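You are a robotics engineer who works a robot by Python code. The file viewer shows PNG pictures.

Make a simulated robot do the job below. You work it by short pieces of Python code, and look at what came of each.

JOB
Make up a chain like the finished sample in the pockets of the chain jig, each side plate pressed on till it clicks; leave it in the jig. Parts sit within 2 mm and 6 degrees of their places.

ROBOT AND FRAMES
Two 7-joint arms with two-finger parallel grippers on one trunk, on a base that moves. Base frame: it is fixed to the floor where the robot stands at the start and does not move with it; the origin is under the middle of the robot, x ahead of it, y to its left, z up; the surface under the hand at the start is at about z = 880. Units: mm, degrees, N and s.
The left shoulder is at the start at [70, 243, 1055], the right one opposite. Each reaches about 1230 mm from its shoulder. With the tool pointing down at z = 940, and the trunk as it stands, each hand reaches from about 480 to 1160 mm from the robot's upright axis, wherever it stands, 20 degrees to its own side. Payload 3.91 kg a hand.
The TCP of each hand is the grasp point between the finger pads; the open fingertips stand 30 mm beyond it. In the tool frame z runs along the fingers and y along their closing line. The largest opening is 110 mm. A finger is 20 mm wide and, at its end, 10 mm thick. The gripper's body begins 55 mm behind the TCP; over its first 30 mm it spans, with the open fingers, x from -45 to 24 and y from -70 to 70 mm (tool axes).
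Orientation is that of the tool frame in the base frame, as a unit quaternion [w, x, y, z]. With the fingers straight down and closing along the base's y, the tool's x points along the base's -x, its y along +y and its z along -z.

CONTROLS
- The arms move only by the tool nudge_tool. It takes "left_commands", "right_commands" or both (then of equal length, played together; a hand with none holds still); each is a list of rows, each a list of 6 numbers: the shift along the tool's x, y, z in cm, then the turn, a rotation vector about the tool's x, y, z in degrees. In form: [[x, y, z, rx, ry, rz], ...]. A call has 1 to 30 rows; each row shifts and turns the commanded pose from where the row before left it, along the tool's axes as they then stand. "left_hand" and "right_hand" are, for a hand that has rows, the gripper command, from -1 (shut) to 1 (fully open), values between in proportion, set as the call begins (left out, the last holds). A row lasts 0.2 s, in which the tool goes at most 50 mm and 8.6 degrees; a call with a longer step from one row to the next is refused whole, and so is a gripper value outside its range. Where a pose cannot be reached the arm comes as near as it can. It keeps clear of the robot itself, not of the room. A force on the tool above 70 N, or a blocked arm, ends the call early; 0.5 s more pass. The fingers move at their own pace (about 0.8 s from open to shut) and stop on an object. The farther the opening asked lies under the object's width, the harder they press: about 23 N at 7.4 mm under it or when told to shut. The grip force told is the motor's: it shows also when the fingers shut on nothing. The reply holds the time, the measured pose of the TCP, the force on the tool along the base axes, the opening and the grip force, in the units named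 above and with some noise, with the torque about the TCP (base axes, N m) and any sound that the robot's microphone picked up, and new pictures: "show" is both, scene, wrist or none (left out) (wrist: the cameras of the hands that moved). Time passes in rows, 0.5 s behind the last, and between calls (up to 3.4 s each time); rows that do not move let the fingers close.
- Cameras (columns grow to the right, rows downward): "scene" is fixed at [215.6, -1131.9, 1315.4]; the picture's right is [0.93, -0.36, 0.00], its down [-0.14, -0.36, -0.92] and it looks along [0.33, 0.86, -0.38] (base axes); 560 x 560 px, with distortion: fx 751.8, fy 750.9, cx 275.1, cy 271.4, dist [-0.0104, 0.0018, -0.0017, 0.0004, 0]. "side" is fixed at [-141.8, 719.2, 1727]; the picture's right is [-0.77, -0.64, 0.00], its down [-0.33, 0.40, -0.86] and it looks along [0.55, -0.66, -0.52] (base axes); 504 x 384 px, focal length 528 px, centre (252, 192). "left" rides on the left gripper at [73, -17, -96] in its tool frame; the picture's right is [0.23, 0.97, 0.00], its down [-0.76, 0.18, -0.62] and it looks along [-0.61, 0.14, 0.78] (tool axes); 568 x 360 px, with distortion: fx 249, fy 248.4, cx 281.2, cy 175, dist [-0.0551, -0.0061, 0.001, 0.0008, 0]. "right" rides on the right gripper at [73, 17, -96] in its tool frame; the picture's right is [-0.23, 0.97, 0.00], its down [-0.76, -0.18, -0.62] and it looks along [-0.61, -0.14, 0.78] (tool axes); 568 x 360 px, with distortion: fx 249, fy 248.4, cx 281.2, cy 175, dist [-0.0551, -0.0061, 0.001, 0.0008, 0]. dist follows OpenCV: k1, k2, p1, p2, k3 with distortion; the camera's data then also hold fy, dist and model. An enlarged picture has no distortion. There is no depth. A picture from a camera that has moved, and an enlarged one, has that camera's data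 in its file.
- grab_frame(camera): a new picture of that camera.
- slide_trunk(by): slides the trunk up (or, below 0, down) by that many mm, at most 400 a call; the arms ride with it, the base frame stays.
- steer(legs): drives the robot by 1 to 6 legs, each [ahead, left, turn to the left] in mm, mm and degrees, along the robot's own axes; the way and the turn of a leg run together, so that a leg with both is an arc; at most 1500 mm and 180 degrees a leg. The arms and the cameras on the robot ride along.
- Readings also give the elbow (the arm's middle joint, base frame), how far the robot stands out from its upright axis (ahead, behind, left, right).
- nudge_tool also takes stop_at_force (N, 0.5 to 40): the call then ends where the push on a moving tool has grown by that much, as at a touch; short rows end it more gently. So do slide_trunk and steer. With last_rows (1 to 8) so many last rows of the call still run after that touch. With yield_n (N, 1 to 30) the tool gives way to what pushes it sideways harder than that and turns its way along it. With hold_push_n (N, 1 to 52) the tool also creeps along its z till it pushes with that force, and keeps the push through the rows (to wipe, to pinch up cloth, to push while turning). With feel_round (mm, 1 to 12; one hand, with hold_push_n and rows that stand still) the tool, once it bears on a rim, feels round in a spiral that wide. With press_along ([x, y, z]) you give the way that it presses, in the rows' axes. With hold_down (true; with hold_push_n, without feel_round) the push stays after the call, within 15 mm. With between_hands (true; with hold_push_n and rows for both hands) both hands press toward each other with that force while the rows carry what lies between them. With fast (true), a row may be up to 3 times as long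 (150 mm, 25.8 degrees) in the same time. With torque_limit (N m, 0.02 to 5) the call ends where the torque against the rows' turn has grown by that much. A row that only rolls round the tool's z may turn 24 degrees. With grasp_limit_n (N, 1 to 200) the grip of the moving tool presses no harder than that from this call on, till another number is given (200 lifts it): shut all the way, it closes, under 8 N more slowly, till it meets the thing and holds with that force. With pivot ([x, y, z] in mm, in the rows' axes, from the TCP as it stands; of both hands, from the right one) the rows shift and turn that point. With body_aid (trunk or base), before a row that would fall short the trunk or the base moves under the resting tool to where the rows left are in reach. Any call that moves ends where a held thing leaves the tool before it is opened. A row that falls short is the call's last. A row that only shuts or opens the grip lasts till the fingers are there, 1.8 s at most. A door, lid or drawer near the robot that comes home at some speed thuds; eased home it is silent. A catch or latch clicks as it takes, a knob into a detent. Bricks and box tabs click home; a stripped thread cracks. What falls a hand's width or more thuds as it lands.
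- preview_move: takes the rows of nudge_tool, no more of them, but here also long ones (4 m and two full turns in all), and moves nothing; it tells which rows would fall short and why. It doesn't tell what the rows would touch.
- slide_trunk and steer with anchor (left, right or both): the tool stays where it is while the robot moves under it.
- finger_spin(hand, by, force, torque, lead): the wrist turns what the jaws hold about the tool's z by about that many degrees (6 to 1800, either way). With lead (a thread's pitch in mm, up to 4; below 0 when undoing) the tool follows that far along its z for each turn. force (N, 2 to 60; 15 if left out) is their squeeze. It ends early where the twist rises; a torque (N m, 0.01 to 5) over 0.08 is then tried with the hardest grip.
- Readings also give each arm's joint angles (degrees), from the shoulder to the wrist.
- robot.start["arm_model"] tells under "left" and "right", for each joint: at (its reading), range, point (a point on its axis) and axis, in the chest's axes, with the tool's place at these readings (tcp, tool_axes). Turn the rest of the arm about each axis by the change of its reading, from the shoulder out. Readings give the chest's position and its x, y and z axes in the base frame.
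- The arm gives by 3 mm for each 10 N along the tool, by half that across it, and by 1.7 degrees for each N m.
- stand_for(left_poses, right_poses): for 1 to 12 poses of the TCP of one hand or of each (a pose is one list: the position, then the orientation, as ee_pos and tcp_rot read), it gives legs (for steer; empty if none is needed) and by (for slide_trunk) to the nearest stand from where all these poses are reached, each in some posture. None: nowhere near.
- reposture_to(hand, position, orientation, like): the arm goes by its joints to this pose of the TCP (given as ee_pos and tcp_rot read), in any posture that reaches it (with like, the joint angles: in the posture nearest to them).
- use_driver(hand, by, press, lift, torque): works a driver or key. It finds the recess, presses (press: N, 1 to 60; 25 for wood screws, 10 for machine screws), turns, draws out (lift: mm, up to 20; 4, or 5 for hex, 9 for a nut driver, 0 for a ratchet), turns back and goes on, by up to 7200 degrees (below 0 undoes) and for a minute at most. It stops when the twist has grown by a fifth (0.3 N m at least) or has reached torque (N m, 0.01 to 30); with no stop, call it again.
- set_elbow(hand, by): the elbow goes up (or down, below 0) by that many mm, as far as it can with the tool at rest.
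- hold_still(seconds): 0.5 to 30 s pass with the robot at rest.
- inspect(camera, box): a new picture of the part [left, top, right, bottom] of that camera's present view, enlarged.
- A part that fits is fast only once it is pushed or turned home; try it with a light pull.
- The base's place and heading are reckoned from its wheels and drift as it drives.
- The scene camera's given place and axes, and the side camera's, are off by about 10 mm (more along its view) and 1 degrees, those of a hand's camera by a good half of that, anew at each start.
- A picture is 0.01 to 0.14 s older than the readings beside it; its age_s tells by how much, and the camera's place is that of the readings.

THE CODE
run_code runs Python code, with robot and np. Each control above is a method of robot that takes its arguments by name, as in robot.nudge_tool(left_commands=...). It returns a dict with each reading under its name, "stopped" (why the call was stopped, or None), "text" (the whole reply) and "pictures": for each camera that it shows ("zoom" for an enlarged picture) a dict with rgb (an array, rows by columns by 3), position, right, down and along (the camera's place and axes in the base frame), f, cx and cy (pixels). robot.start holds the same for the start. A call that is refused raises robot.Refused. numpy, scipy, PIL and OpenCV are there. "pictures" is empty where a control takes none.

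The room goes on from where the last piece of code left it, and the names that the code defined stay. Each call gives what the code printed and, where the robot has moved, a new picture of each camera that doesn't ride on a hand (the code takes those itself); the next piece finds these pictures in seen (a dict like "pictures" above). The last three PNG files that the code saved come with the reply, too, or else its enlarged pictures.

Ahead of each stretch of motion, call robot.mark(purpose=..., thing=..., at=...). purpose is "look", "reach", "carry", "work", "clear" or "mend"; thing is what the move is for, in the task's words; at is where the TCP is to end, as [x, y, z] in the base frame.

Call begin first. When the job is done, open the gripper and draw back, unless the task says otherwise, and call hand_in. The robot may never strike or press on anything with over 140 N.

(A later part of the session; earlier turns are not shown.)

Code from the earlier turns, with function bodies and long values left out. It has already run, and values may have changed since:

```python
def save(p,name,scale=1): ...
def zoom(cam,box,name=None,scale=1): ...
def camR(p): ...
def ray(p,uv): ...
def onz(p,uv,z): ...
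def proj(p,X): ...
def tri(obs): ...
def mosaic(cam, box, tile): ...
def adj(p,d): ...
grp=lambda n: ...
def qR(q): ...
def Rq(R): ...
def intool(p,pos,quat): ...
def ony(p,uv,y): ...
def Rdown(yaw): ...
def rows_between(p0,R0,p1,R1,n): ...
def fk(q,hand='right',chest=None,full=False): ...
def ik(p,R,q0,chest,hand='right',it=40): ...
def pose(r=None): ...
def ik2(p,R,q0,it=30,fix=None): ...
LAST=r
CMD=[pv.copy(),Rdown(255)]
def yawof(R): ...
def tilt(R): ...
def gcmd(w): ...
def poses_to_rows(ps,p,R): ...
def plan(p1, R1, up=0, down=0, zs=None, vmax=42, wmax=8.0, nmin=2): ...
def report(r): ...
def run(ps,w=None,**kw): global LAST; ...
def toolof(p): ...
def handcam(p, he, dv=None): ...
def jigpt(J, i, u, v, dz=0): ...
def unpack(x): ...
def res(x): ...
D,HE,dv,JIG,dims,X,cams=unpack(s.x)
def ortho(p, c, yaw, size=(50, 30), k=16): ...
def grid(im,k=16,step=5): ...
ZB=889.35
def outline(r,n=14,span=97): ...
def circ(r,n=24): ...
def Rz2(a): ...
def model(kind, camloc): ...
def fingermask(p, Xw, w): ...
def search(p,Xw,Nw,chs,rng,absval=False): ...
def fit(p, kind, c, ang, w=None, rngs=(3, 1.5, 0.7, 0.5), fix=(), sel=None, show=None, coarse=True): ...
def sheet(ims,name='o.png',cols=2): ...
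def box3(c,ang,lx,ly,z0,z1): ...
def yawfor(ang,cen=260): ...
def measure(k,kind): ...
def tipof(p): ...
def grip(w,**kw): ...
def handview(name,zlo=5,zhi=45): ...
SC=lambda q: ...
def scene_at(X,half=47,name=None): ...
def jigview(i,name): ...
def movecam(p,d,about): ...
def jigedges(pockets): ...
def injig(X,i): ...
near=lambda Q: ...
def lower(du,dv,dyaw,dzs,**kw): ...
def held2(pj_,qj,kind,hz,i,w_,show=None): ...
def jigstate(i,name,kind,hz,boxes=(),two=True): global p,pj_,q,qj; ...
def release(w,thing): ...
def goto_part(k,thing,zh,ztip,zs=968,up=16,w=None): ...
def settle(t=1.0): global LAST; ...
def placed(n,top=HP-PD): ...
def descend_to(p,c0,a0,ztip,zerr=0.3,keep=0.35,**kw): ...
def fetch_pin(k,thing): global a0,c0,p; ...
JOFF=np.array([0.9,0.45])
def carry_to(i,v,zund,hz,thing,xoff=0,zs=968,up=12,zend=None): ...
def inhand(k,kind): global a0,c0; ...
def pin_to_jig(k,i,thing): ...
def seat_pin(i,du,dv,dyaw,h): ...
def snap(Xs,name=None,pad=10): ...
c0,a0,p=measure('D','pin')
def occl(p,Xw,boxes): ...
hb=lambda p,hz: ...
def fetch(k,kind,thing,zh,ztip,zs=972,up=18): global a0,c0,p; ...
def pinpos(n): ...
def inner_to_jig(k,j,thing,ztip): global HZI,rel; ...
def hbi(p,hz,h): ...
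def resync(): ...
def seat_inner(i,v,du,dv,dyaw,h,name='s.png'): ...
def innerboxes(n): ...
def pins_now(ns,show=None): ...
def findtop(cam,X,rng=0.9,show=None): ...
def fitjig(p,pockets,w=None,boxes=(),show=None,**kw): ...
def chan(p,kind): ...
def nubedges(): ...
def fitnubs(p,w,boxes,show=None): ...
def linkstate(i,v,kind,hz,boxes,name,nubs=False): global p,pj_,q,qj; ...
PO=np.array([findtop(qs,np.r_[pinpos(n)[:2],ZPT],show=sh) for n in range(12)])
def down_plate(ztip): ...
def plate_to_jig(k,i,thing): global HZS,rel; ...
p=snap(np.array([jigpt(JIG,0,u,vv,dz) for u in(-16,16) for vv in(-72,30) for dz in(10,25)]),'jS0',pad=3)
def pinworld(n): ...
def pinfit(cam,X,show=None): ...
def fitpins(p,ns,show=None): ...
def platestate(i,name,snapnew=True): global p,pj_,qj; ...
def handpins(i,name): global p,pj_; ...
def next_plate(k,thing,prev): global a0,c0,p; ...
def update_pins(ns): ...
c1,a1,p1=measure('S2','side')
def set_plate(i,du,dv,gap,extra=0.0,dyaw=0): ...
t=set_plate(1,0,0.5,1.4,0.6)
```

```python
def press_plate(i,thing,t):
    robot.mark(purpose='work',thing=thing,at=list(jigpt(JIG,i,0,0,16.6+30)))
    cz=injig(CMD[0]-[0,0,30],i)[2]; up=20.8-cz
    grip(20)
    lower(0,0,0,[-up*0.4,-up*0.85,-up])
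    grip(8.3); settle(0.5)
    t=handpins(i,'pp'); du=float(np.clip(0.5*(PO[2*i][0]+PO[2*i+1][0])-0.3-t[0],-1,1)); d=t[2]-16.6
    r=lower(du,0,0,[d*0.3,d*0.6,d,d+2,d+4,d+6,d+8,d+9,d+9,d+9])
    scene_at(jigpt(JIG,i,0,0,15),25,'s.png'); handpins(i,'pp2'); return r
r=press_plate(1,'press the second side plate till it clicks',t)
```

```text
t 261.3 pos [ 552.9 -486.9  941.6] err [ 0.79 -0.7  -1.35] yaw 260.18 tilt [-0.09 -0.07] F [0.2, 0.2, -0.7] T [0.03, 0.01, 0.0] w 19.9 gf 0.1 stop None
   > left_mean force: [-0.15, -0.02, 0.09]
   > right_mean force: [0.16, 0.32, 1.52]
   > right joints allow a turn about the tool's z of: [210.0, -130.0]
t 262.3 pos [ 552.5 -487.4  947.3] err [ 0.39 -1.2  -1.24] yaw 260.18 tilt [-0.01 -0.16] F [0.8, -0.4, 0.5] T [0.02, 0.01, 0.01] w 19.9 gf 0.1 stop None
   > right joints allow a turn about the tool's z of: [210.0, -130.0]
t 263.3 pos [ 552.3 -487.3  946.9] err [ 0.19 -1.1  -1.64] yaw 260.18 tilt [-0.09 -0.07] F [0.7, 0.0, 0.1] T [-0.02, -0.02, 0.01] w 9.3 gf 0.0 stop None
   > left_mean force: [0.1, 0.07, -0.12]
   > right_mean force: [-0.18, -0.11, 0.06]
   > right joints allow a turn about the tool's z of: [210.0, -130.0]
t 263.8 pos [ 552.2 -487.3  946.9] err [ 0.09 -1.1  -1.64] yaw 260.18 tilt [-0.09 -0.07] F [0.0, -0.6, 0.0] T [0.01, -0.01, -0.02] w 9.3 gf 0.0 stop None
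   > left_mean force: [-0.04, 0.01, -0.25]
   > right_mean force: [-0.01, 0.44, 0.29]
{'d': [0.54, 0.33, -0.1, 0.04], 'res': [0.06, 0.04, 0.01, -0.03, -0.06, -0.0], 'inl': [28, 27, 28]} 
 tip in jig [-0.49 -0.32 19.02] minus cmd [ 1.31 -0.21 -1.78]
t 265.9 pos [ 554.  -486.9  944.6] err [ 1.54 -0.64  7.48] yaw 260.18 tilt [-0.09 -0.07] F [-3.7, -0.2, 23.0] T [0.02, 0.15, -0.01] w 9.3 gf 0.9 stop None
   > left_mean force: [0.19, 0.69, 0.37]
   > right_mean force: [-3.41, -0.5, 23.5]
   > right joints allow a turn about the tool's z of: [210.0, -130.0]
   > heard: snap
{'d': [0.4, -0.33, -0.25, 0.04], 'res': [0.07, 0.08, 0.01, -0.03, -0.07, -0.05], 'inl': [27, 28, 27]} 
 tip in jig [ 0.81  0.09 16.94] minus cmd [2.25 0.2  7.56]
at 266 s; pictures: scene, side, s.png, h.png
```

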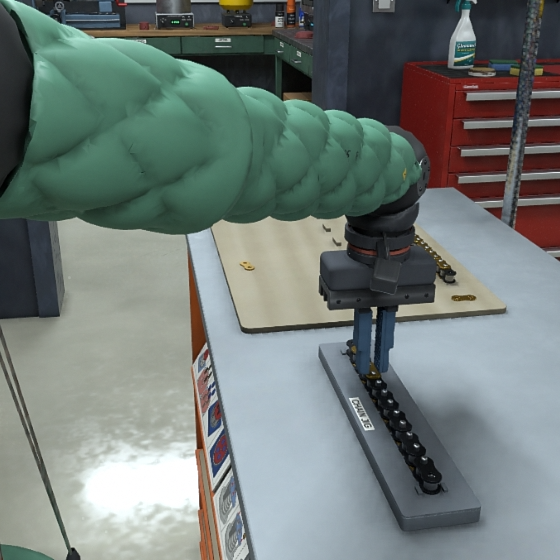

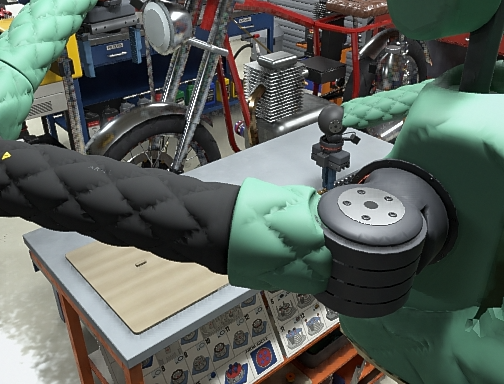

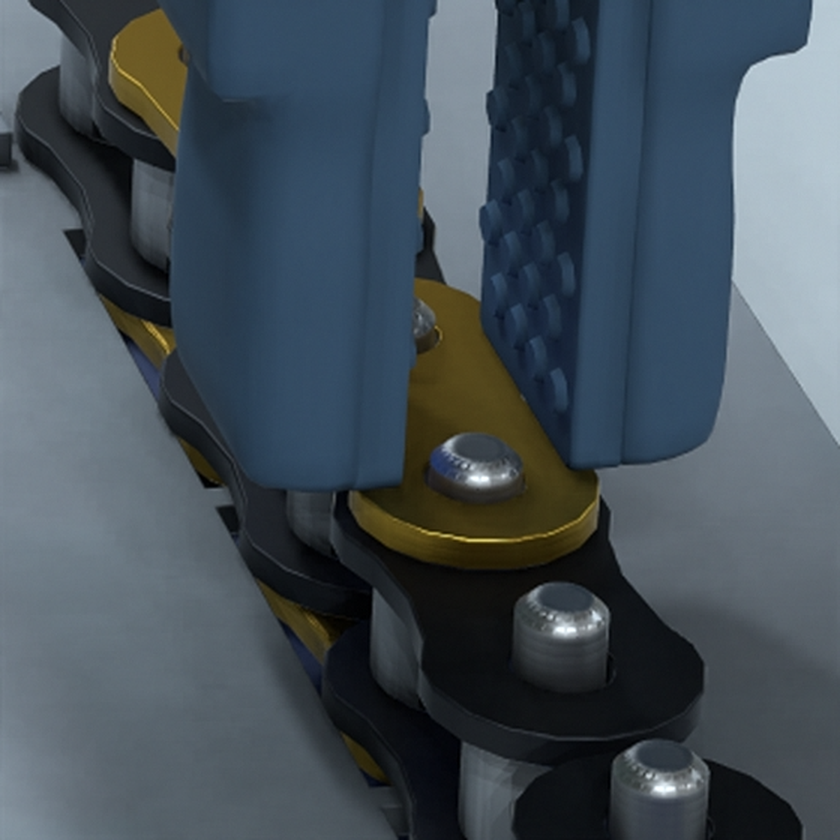

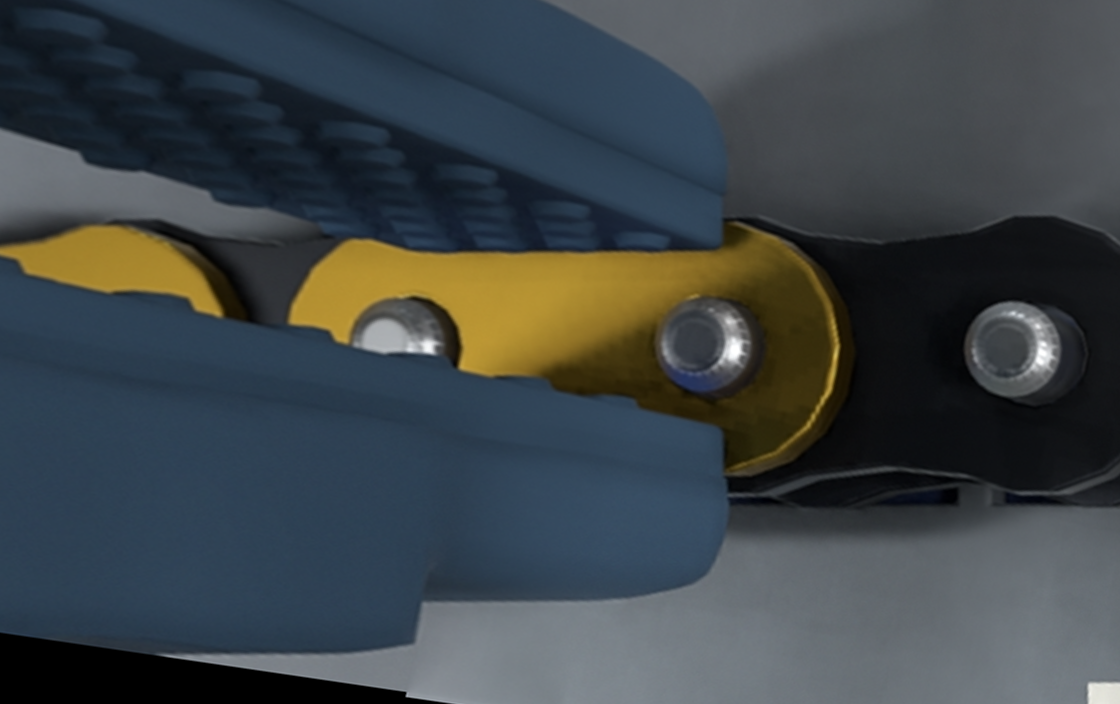

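```python
def press_plate(i,thing):
    robot.mark(purpose='work',thing=thing,at=list(jigpt(JIG,i,0,0,16.6+30)))
    cz=injig(CMD[0]-[0,0,30],i)[2]; up=21.8-cz
    grip(20)
    lower(0,0,0,[-up*0.4,-up*0.85,-up])
    grip(7.8); settle(0.5)
    t=handpins(i,'pp'); du=float(np.clip(0.5*(PO[2*i][0]+PO[2*i+1][0])-0.6-t[0],-1.2,1)); d=0.5*(t[2]+21.3)-16.6
    r=lower(du,0,0,[d*0.3,d*0.6,d,d+2,d+4,d+6,d+8,d+9,d+9,d+9])
    scene_at(jigpt(JIG,i,0,0,15),25,'s.png'); handpins(i,'pp2'); return r
next_plate('S1','third side plate','second side plate')
q=scene_at(jigpt(JIG,1,0,10,15),35,'s.png'); update_pins([4,5,6,7,8])
```

```text
t 267.0 pos [ 552.6 -488.1  953.3] err [ 0.14 -1.84 -0.82] yaw 260.18 tilt [-0.09 -0.07] F [-0.2, -0.1, -0.1] T [0.0, 0.03, 0.05] w 9.3 gf 0.1 stop None
   > right joints allow a turn about the tool's z of: [210.0, -130.0]
t 270.1 pos [541.1 -99.3 930.4] err [ 1.26 -0.7  -0.6 ] yaw 274.62 tilt [0.08 0.08] F [-0.4, 0.3, 0.0] T [0.0, -0.01, 0.0] w 26.9 gf 0.1 stop None
   > right joints allow a turn about the tool's z of: [200.0, -160.0]
t 270.6 pos [540.9 -99.6 930.7] err [ 1.06 -1.   -0.3 ] yaw 274.62 tilt [0.08 0.08] F [1.0, 0.5, -0.7] T [0.03, 0.05, -0.04] w 26.9 gf 0.1 stop None
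   > left_mean force: [-0.06, -0.15, 0.22]
   > right_mean force: [-0.27, 0.21, 0.04]
part S1 [538.06 -98.43 889.35] 273.82 {'n': 106, 'inl': 101, 'med': 0.023, 'grow': np.float64(0.04)} vs map [-1.78  0.17] -0.3 | cam tcp [540.13 -99.67 930.72] err [ 0.29 -1.08 -0.28] yaw 274.43 [-0.05  0.2 ]
pins [4, 5, 6, 7, 8] [[0.20000000000000095, 7.771561172376096e-16], [0.3500000000000011, 0.05000000000000082], [0.250000000000001, -0.4499999999999996], [0.5000000000000012, -0.14999999999999936], [0.250000000000001, -0.34999999999999953]]
at 271 s; pictures: scene, side, o.png, s.png
```

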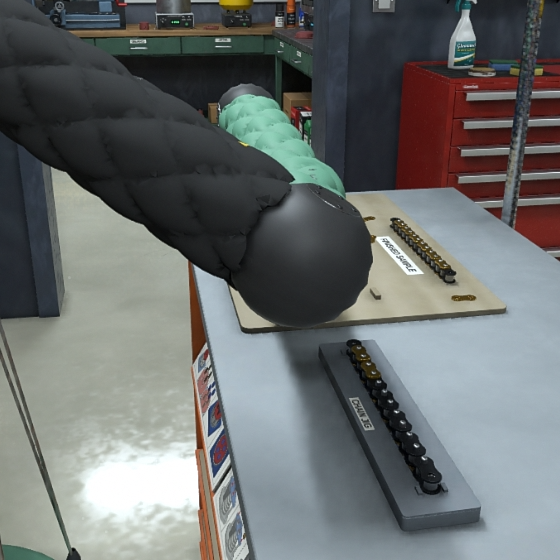

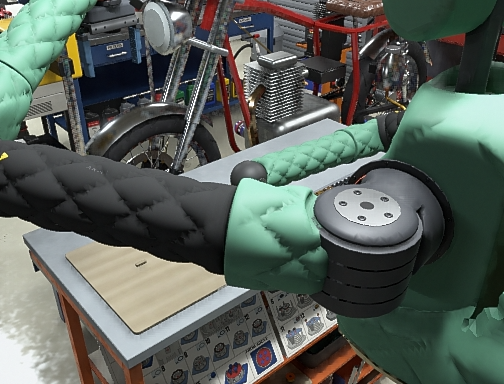

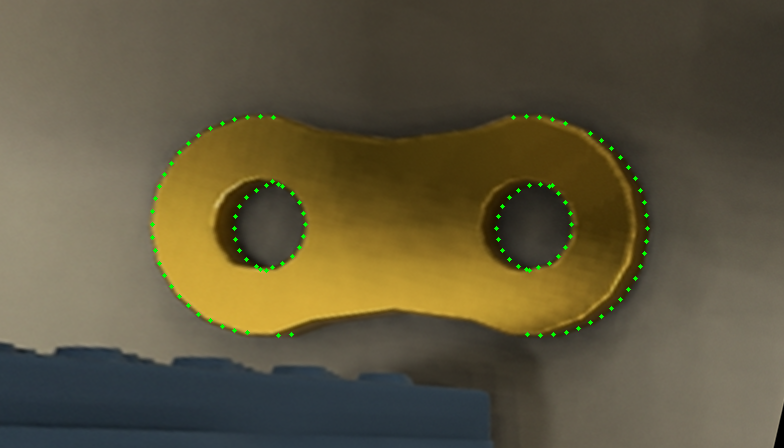

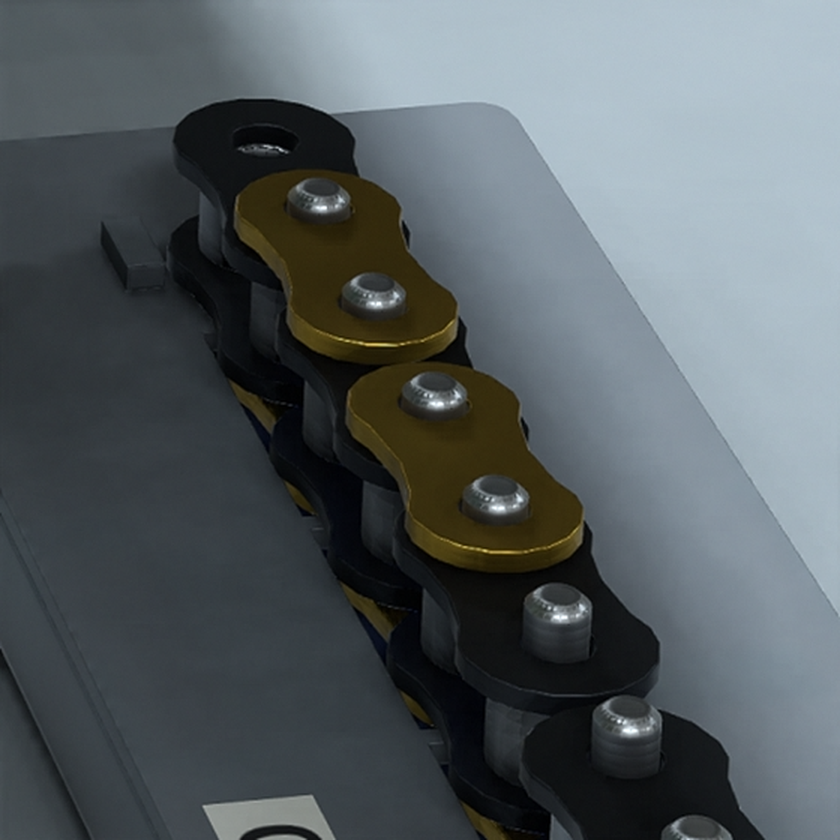

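```python
def take_plate(k,i,thing):
    r=down_plate(ZB-0.7)
    for _ in range(2):
        if LAST['right_mean force'][2]<0.6: lower(0,0,0,[0.5,0.5,0.5,0.5])
    c1,a1,p1=measure(k,'side'); rl=p1['tR'].T@(c1-p1['tp']); print('rel in tool',rl)
    assert LAST['right_mean force'][2]>0.45 and abs(rl[0])<1.6 and abs(rl[1])<3
    plate_to_jig(k,i,thing)
    return platestate(i,'j'+k)
o=take_plate('S1',2,'third side plate onto pins 5 and 6')
```

```text
t 272.4 pos [536.9 -98.8 919.7] err [-1.05 -0.81  1.05] yaw 273.97 tilt [-0.01  0.16] F [-1.7, 0.5, 3.9] T [-0.01, -0.04, -0.01] w 26.8 gf 0.2 stop None
   > left_mean force: [0.02, 0.0, 0.28]
   > right_mean force: [-0.5, 0.42, 3.26]
   > right joints allow a turn about the tool's z of: [200.0, -170.0]
part S1 [538.92 -98.59 889.35] 273.79 {'n': 106, 'inl': 100, 'med': 0.045, 'grow': np.float64(0.06)} vs map [-0.92  0.01] -0.4 | cam tcp [537.79 -99.01 919.56] err [-0.15 -1.02  0.91] yaw 273.90 [0.1  0.18]
rel in tool [-0.25 -1.1  30.21]
t 273.2 pos [537.  -98.9 919.8] err [-0.95 -0.91  1.15] yaw 273.97 tilt [-0.17  0.16] F [-0.9, 0.8, 3.5] T [0.02, 0.06, 0.02] w 15.6 gf 23.3 stop None
   > left_mean force: [-0.15, -0.01, 0.05]
   > right_mean force: [-0.89, 0.8, 3.87]
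   > right joints allow a turn about the tool's z of: [200.0, -170.0]
in hand [-0.31  0.05 30.29] {'n': 47, 'inl': 45, 'med': 0.041, 'grow': np.float64(0.06)}
t 276.7 pos [ 548.6 -526.8  955.6] err [ 3.09 -2.98 -1.4 ] yaw 260.18 tilt [0. 0.] F [0.1, 0.2, 0.0] T [-0.02, 0.05, 0.0] w 15.6 gf 22.9 stop None
   > right joints allow a turn about the tool's z of: [210.0, -120.0]
t 277.9 pos [ 546.5 -525.2  948.1] err [ 0.99 -1.38 -1.15] yaw 260.18 tilt [0. 0.] F [0.8, 0.2, 0.2] T [-0.03, 0.0, 0.0] w 15.6 gf 23.3 stop None
   > right joints allow a turn about the tool's z of: [210.0, -120.0]
t 278.4 pos [ 546.5 -525.1  948.1] err [ 0.99 -1.28 -1.15] yaw 260.18 tilt [0. 0.] F [0.1, 0.1, 0.2] T [-0.01, -0.02, 0.02] w 15.6 gf 22.9 stop None
   > left_mean force: [-0.33, -0.07, 0.26]
   > right_mean force: [-0.17, 0.28, -0.12]
{'d': [0.33, 0.24, -0.14, 0.01], 'res': [0.06, 0.11, -0.07, -0.15, 0.01, 0.03], 'inl': [28, 28, 27]} 
 tip in jig [ 0.19 -0.92 20.37] minus cmd [ 1.99 -0.71 -1.14] dyaw 0.20 [0.08 0.07]
  near hole - pin top: hand [-0.28 -0.8   1.11] scene [-0.35 -0.11  1.11] both [-0.52 -1.01  1.63] [0.2, 0.2]
  far  hole - pin top: hand [-0.11 -0.73  1.11] scene [-0.11  0.22  1.11] both [-0.41 -1.16  1.87] [0.2, 0.2]
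at 278 s; pictures: scene, side, h.png, j.png, o.png
```

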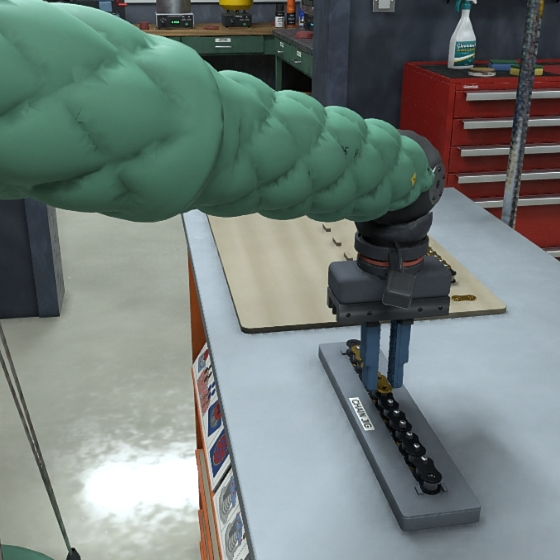

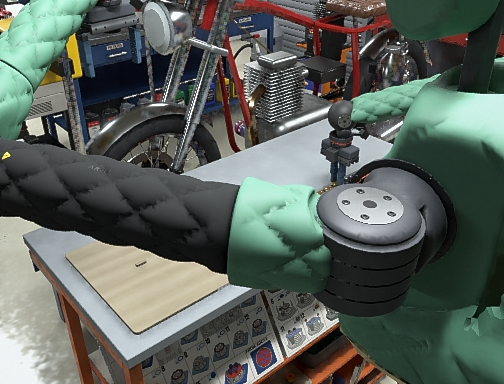

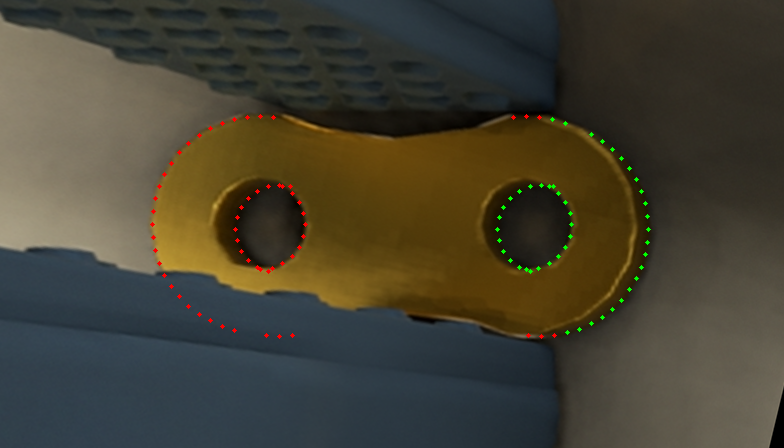

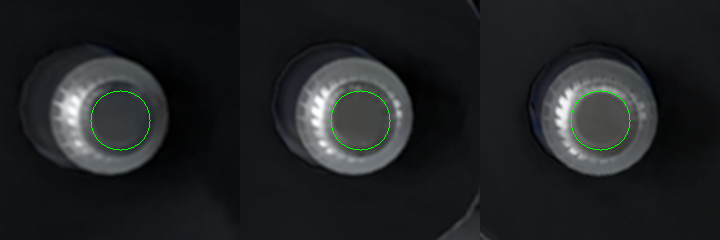

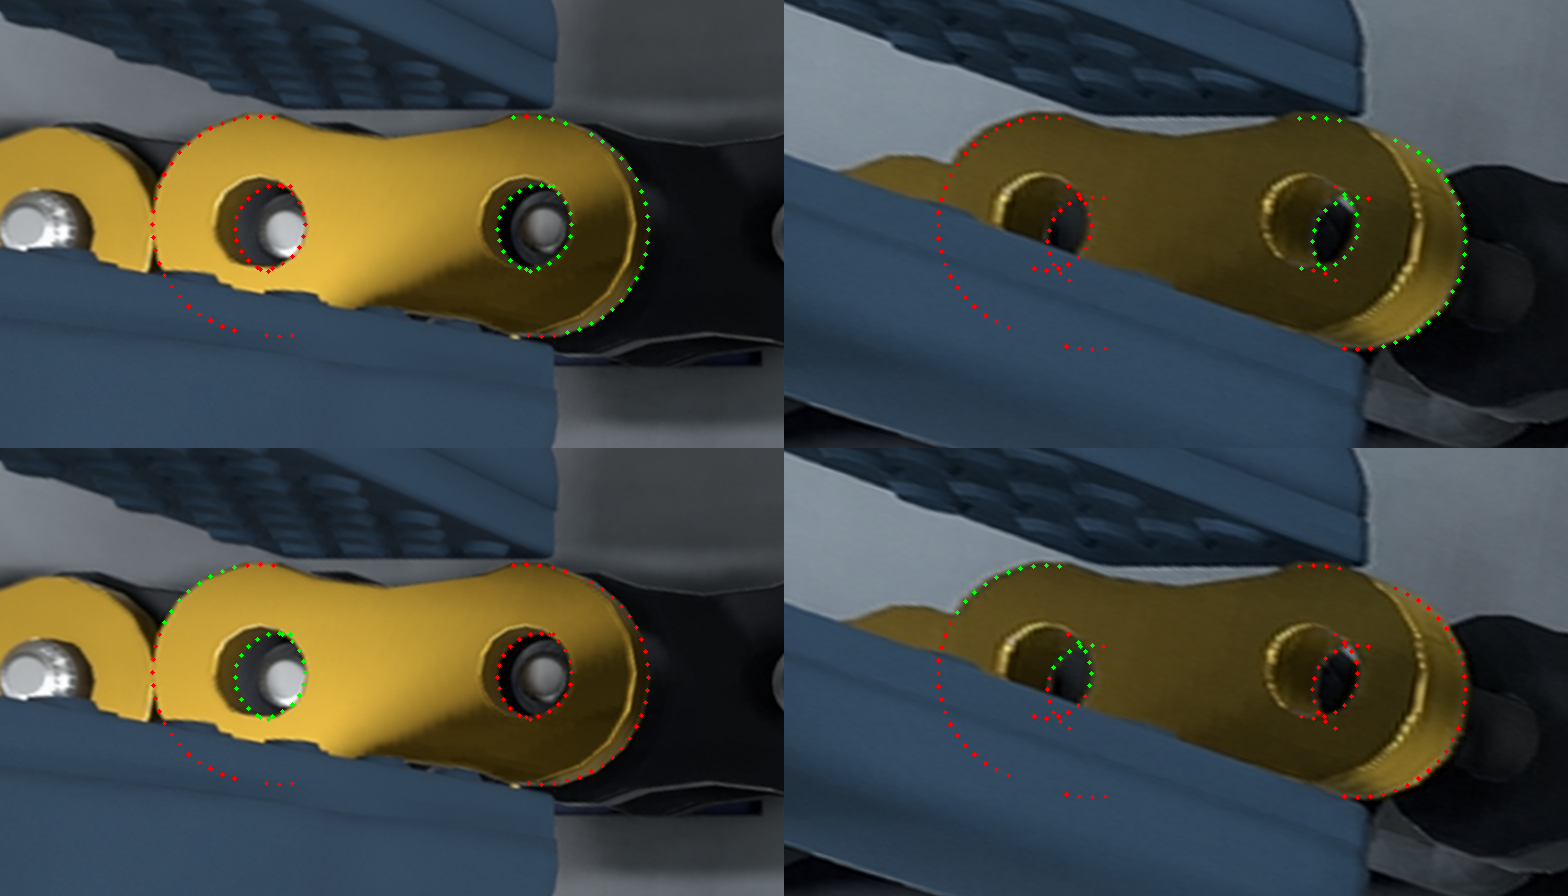

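```python
t=set_plate(2,0.45,0.65,1.7,0.4)
```

```text
t 279.9 pos [ 546.1 -524.8  942.2] err [ 0.04 -1.54 -0.65] yaw 260.18 tilt [-0.07  0.09] F [0.1, 0.5, 1.4] T [0.04, 0.07, -0.01] w 15.6 gf 23.1 stop None
   > left_mean force: [-0.4, -0.06, -0.3]
   > right_mean force: [-0.79, 0.16, 1.5]
   > right joints allow a turn about the tool's z of: [210.0, -120.0]
   > heard: snap
{'d': [0.73, 0.23, -0.09, 0.0], 'res': [0.04, 0.09, -0.07, -0.14, 0.03, 0.04], 'inl': [28, 29, 27]} 
 tip in jig [ 0.37 -0.31 14.48] minus cmd [ 1.72 -0.75 -0.63]
at 280 s; pictures: scene, side, s.png, h.png
```

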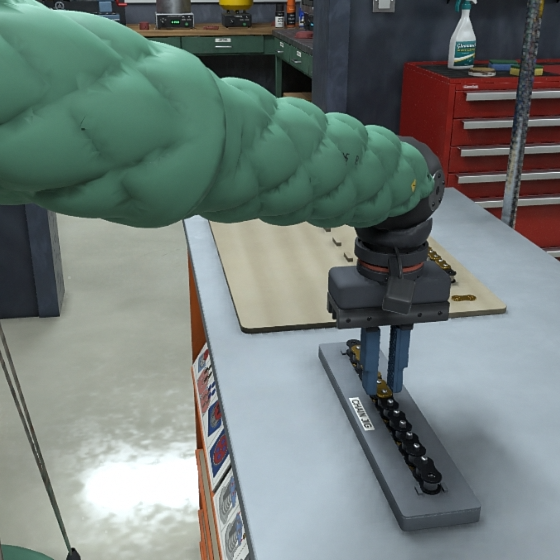

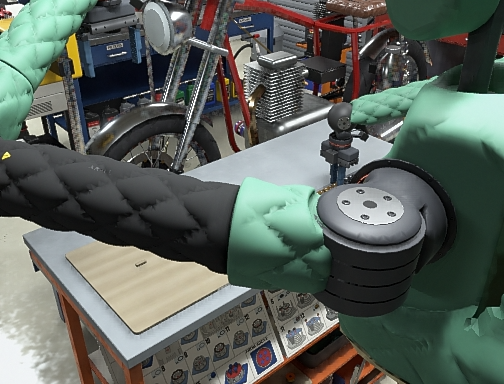

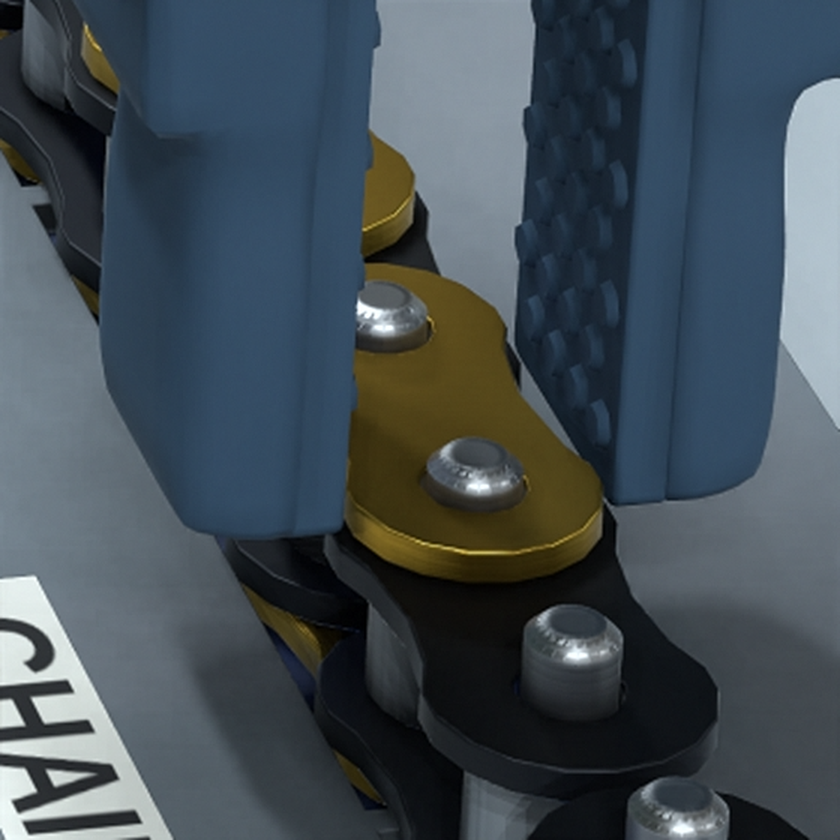

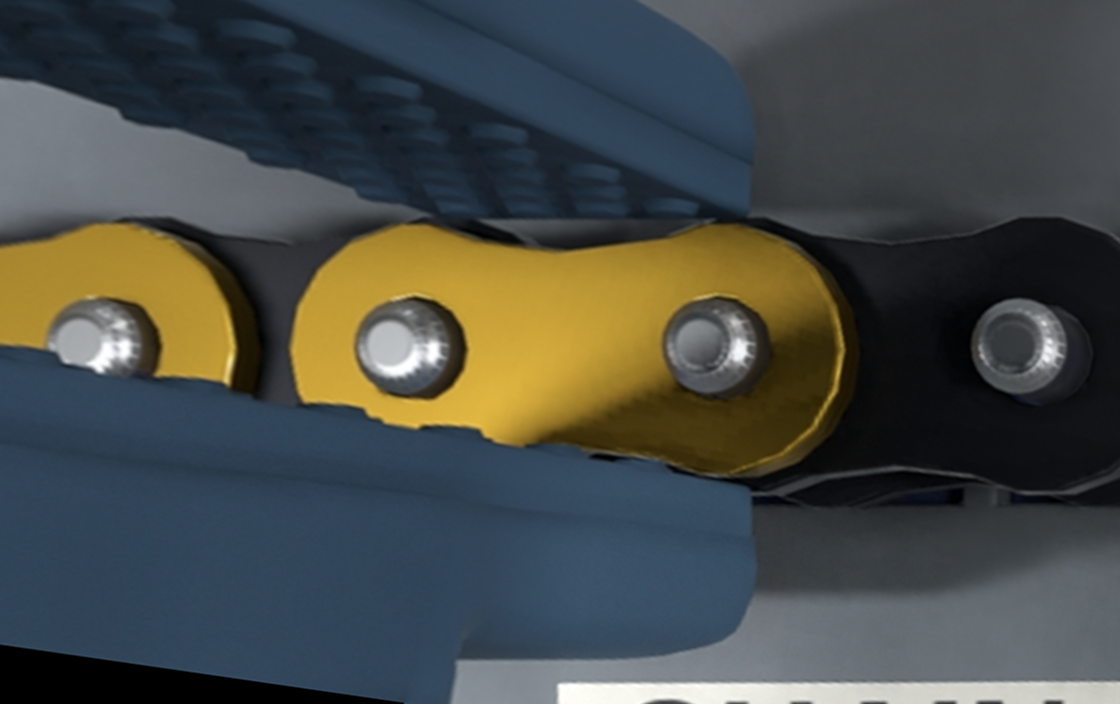

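```python
def next_plate_held(k,thing,prev):
    global c0,a0,p
    release(27,prev)
    goto_part(k,thing,931,ZB,zs=966,up=12); settle(0.5)
    c0,a0,p=measure(k,'side')
next_plate_held('S4','fourth side plate','third side plate')
q=scene_at(jigpt(JIG,1,0,-10,15),40,'s.png'); update_pins([6,7,8,9,10])
```

```text
t 281.0 pos [ 545.6 -524.8  941.7] err [-0.46 -1.54 -1.15] yaw 260.18 tilt [-0.07  0.09] F [0.6, -0.2, -0.6] T [0.02, -0.01, 0.01] w 26.8 gf 0.1 stop None
   > left_mean force: [0.06, -0.1, 0.09]
   > right_mean force: [-0.36, 0.19, 0.7]
   > right joints allow a turn about the tool's z of: [210.0, -120.0]
t 284.3 pos [ 785.7 -314.3  928.6] err [-0.   -0.22 -2.4 ] yaw 345.18 tilt [-0.11  0.01] F [0.0, -0.4, -0.2] T [-0.03, 0.02, 0.03] w 26.8 gf 0.1 stop None
   > right joints allow a turn about the tool's z of: [310.0, -50.0]
t 284.8 pos [ 785.9 -314.2  929. ] err [ 0.2  -0.12 -2.  ] yaw 345.05 tilt [-0.01 -0.11] F [0.3, -0.8, -0.4] T [0.0, 0.01, 0.01] w 26.8 gf 0.1 stop None
   > left_mean force: [0.21, -0.03, 0.12]
   > right_mean force: [0.19, 0.1, 0.42]
part S4 [ 785.82 -313.6   889.35] 345.23 {'n': 78, 'inl': 76, 'med': 0.054, 'grow': np.float64(0.13)} vs map [0.12 0.48] 0.1 | cam tcp [ 786.53 -314.98  929.65] err [ 0.83 -0.89 -1.35] yaw 345.13 [-0.1  -0.04]
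pins [6, 7, 8, 9, 10] [[0.20000000000000095, -0.14999999999999936], [0.6000000000000013, 7.771561172376096e-16], [0.20000000000000095, -0.2999999999999995], [0.1500000000000009, -0.04999999999999927], [0.05000000000000082, -0.4499999999999996]]
at 285 s; pictures: scene, side, o.png, s.png
```

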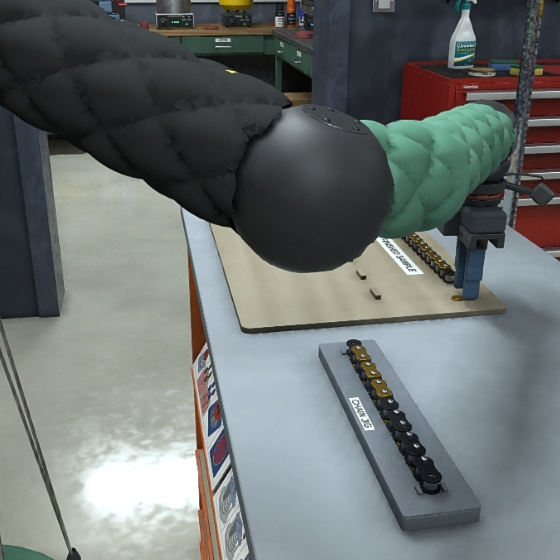

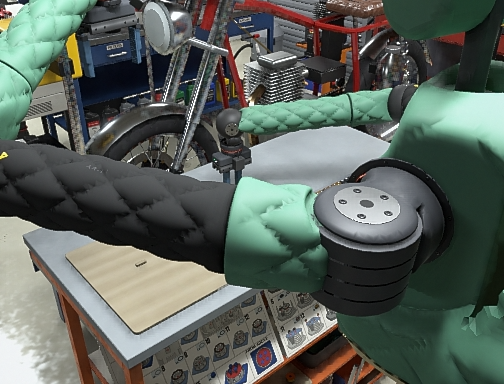

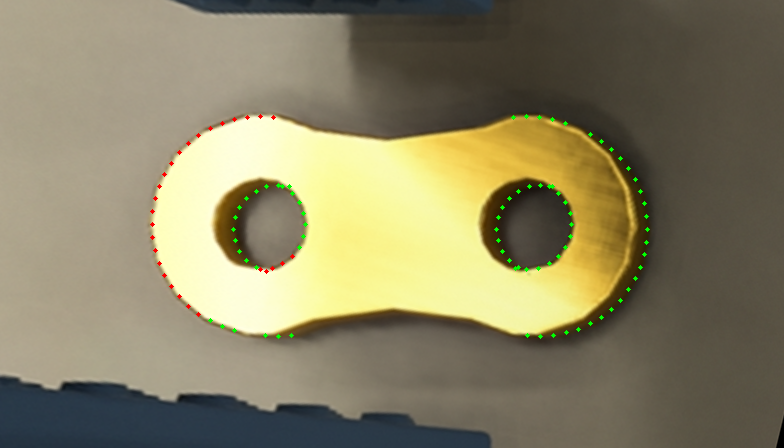

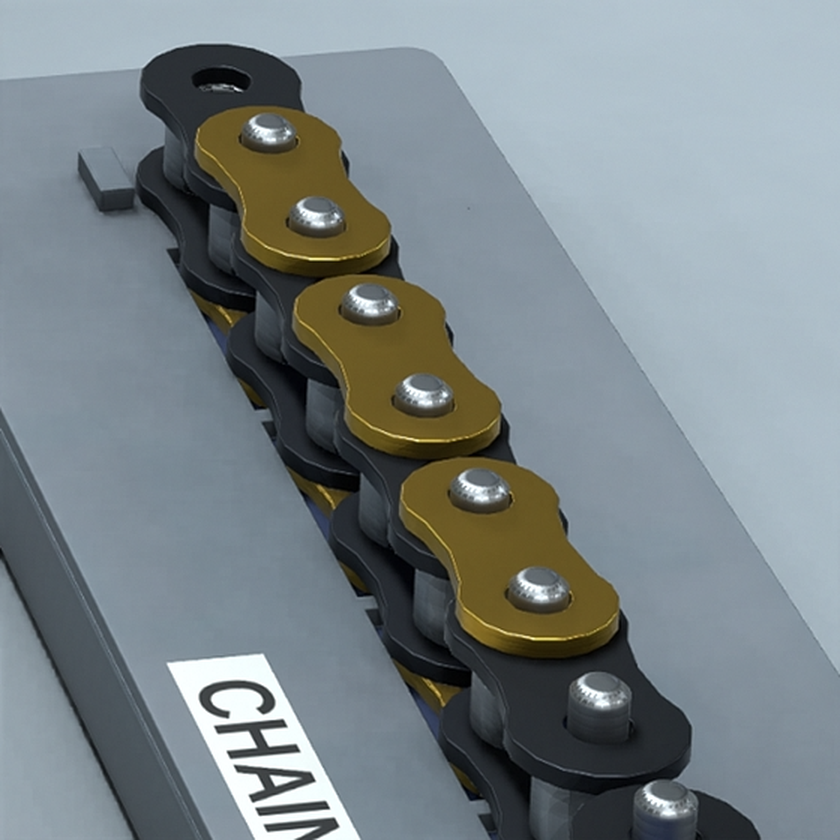

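```python
def take_plate(k,i,thing):
    ze=float(np.clip(p['tp'][2]-CMD[0][2],-2,2))
    r=down_plate(ZB-0.55-0.6*ze)
    for _ in range(3):
        if LAST['right_mean force'][2]<0.6: lower(0,0,0,[0.5,0.5,0.5,0.5])
    c1,a1,p1=measure(k,'side'); rl=p1['tR'].T@(c1-p1['tp']); print('rel in tool',rl)
    assert LAST['right_mean force'][2]>0.45 and abs(rl[0])<1.8 and abs(rl[1])<3
    plate_to_jig(k,i,thing)
    return platestate(i,'j'+k)
o=take_plate('S4',3,'fourth side plate onto pins 7 and 8')
```

```text
t 286.4 pos [ 785.9 -314.1  918.2] err [ 0.43 -0.91 -1.41] yaw 345.64 tilt [ 0. -0.] F [-0.7, -0.9, 3.0] T [0.05, -0.01, 0.01] w 26.7 gf 0.1 stop None
   > left_mean force: [-0.35, 0.14, 0.08]
   > right_mean force: [-0.67, -0.09, 1.7]
   > right joints allow a turn about the tool's z of: [310.0, -50.0]
part S4 [ 786.69 -314.24  889.35] 345.21 {'n': 95, 'inl': 81, 'med': 0.071, 'grow': np.float64(0.05)} vs map [ 0.99 -0.15] 0.1 | cam tcp [ 786.48 -314.44  918.72] err [ 1.   -1.25 -0.89] yaw 345.56 [-0.12  0.01]
rel in tool [ 0.21 -0.26 29.37]
t 287.2 pos [ 785.5 -313.7  918.2] err [ 0.03 -0.51 -1.41] yaw 345.64 tilt [-0.11  0.01] F [-0.3, 0.8, 2.7] T [0.01, -0.01, -0.01] w 15.8 gf 23.4 stop None
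   > left_mean force: [0.05, 0.29, -0.1]
   > right_mean force: [-0.46, -0.69, 2.73]
   > right joints allow a turn about the tool's z of: [310.0, -50.0]
in hand [ 0.69  0.07 29.36] {'n': 50, 'inl': 43, 'med': 0.049, 'grow': np.float64(0.07)}
t 290.7 pos [ 539.6 -562.7  954. ] err [ 0.5  -2.33 -3.  ] yaw 260.34 tilt [-0.07  0.09] F [0.1, -0.6, 0.6] T [0.01, -0.02, 0.01] w 15.8 gf 22.7 stop None
   > right joints allow a turn about the tool's z of: [220.0, -120.0]
t 292.0 pos [ 539.  -561.7  949. ] err [-0.1  -1.33 -0.25] yaw 260.43 tilt [-0.07  0.09] F [-0.3, -0.8, 0.5] T [-0.01, 0.02, 0.01] w 15.8 gf 23.0 stop None
   > right joints allow a turn about the tool's z of: [220.0, -120.0]
t 292.5 pos [ 539.  -561.6  949.1] err [-0.1  -1.23 -0.15] yaw 260.43 tilt [-0.07  0.09] F [0.0, 0.0, -0.6] T [-0.01, 0.02, 0.02] w 15.8 gf 22.6 stop None
   > left_mean force: [0.15, -0.02, -0.54]
   > right_mean force: [0.26, 0.33, 0.1]
{'d': [0.79, -0.33, -0.11, 0.03], 'res': [0.13, 0.13, -0.16, -0.22, 0.03, 0.08], 'inl': [28, 28, 29]} 
 tip in jig [-0.48  0.09 21.34] minus cmd [ 1.32 -0.7  -0.17] dyaw 0.40 [0.02 0.27]
  near hole - pin top: hand [-1.04 -0.37  2.08] scene [-1.36 -0.89  2.08] both [-1.   -0.03  1.48] [0.1, 0.1]
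  far  hole - pin top: hand [-0.77  0.05  2.08] scene [-1.02 -0.19  2.08] both [-0.78  0.34  1.7 ] [0.1, 0.1]
at 293 s; pictures: scene, side, h.png, j.png, o.png
```

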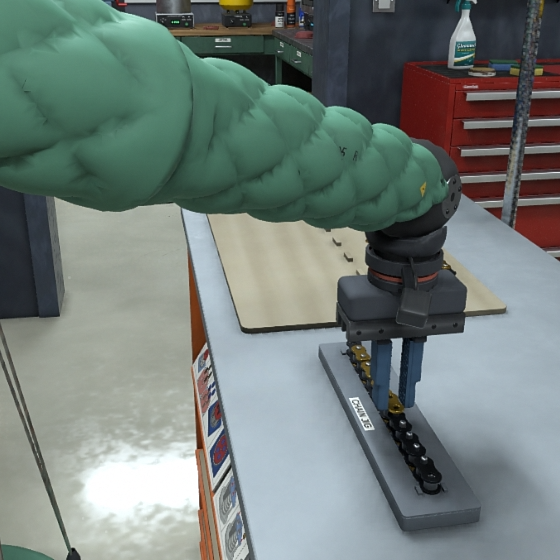

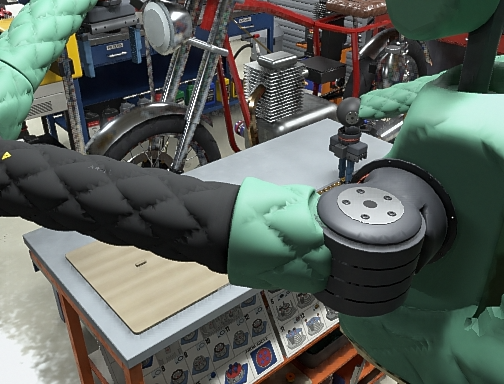

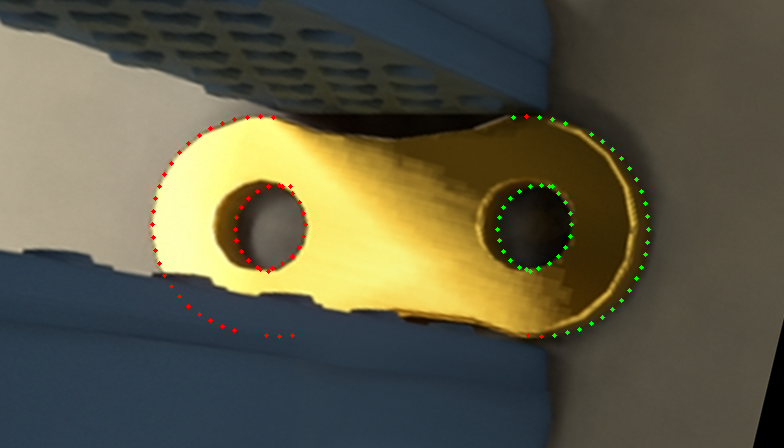

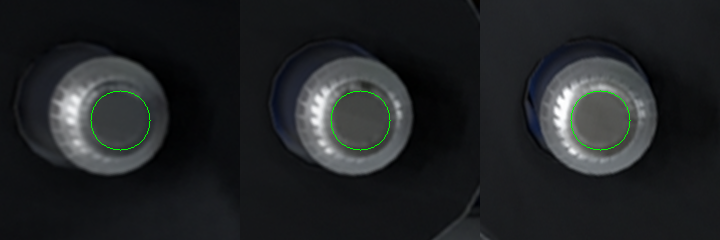

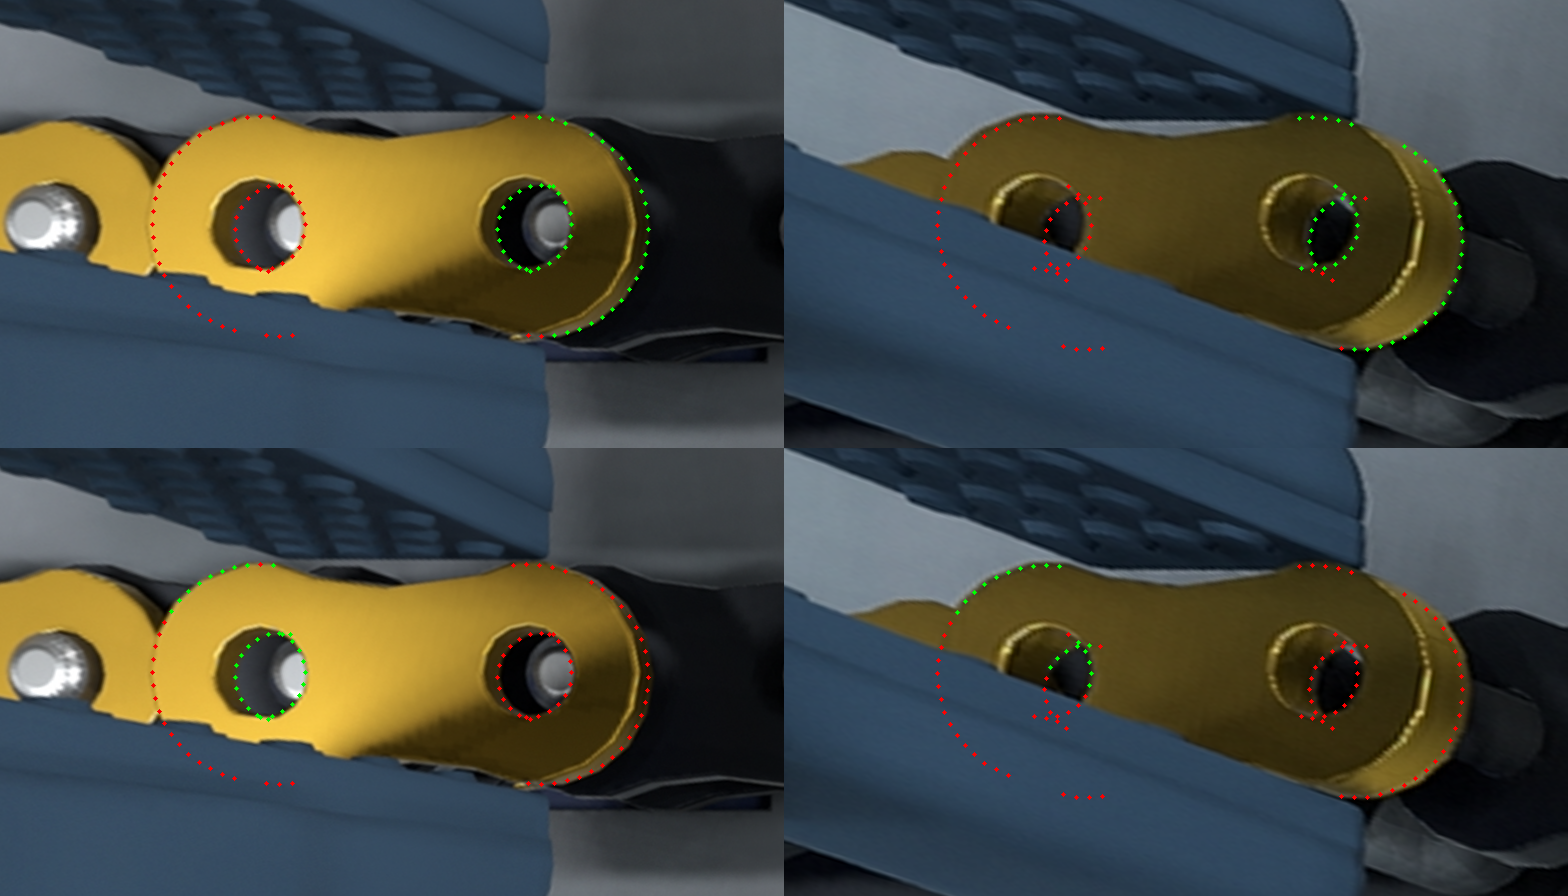

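```python
def push_plate(i,du,dv,gap,thing,over=2.2,dyaw=0):
    robot.mark(purpose='work',thing=thing,at=list(jigpt(JIG,i,0,0,14.4+30)))
    tot=gap+4.8+over
    r=lower(du,dv,dyaw,[0.3,gap*0.7,gap+0.8,gap+2.4,gap+4.2,tot-0.9,tot,tot,tot])
    scene_at(jigpt(JIG,i,0,0,15),25,'s.png'); handpins(i,'ps'); return r
r=push_plate(3,0.8,-0.2,1.7,'press the fourth side plate till it clicks',dyaw=0.1)
```

```text
t 294.4 pos [ 540.5 -562.   942.4] err [ 0.65 -1.3   1.85] yaw 260.34 tilt [-0.32  0.03] F [-3.3, -2.6, 7.2] T [-0.07, 0.11, -0.05] w 15.8 gf 23.5 stop None
   > left_mean force: [-0.34, -0.01, 0.06]
   > right_mean force: [-2.51, -1.45, 7.56]
   > right joints allow a turn about the tool's z of: [220.0, -120.0]
   > heard: snap
{'d': [0.08, -0.21, -0.01, 0.03], 'res': [0.13, 0.09, -0.16, -0.2, 0.03, 0.11], 'inl': [27, 29, 29]} 
 tip in jig [ 0.37  0.01 14.93] minus cmd [ 1.37 -0.58  2.11]
at 294 s; pictures: scene, side, s.png, h.png
```

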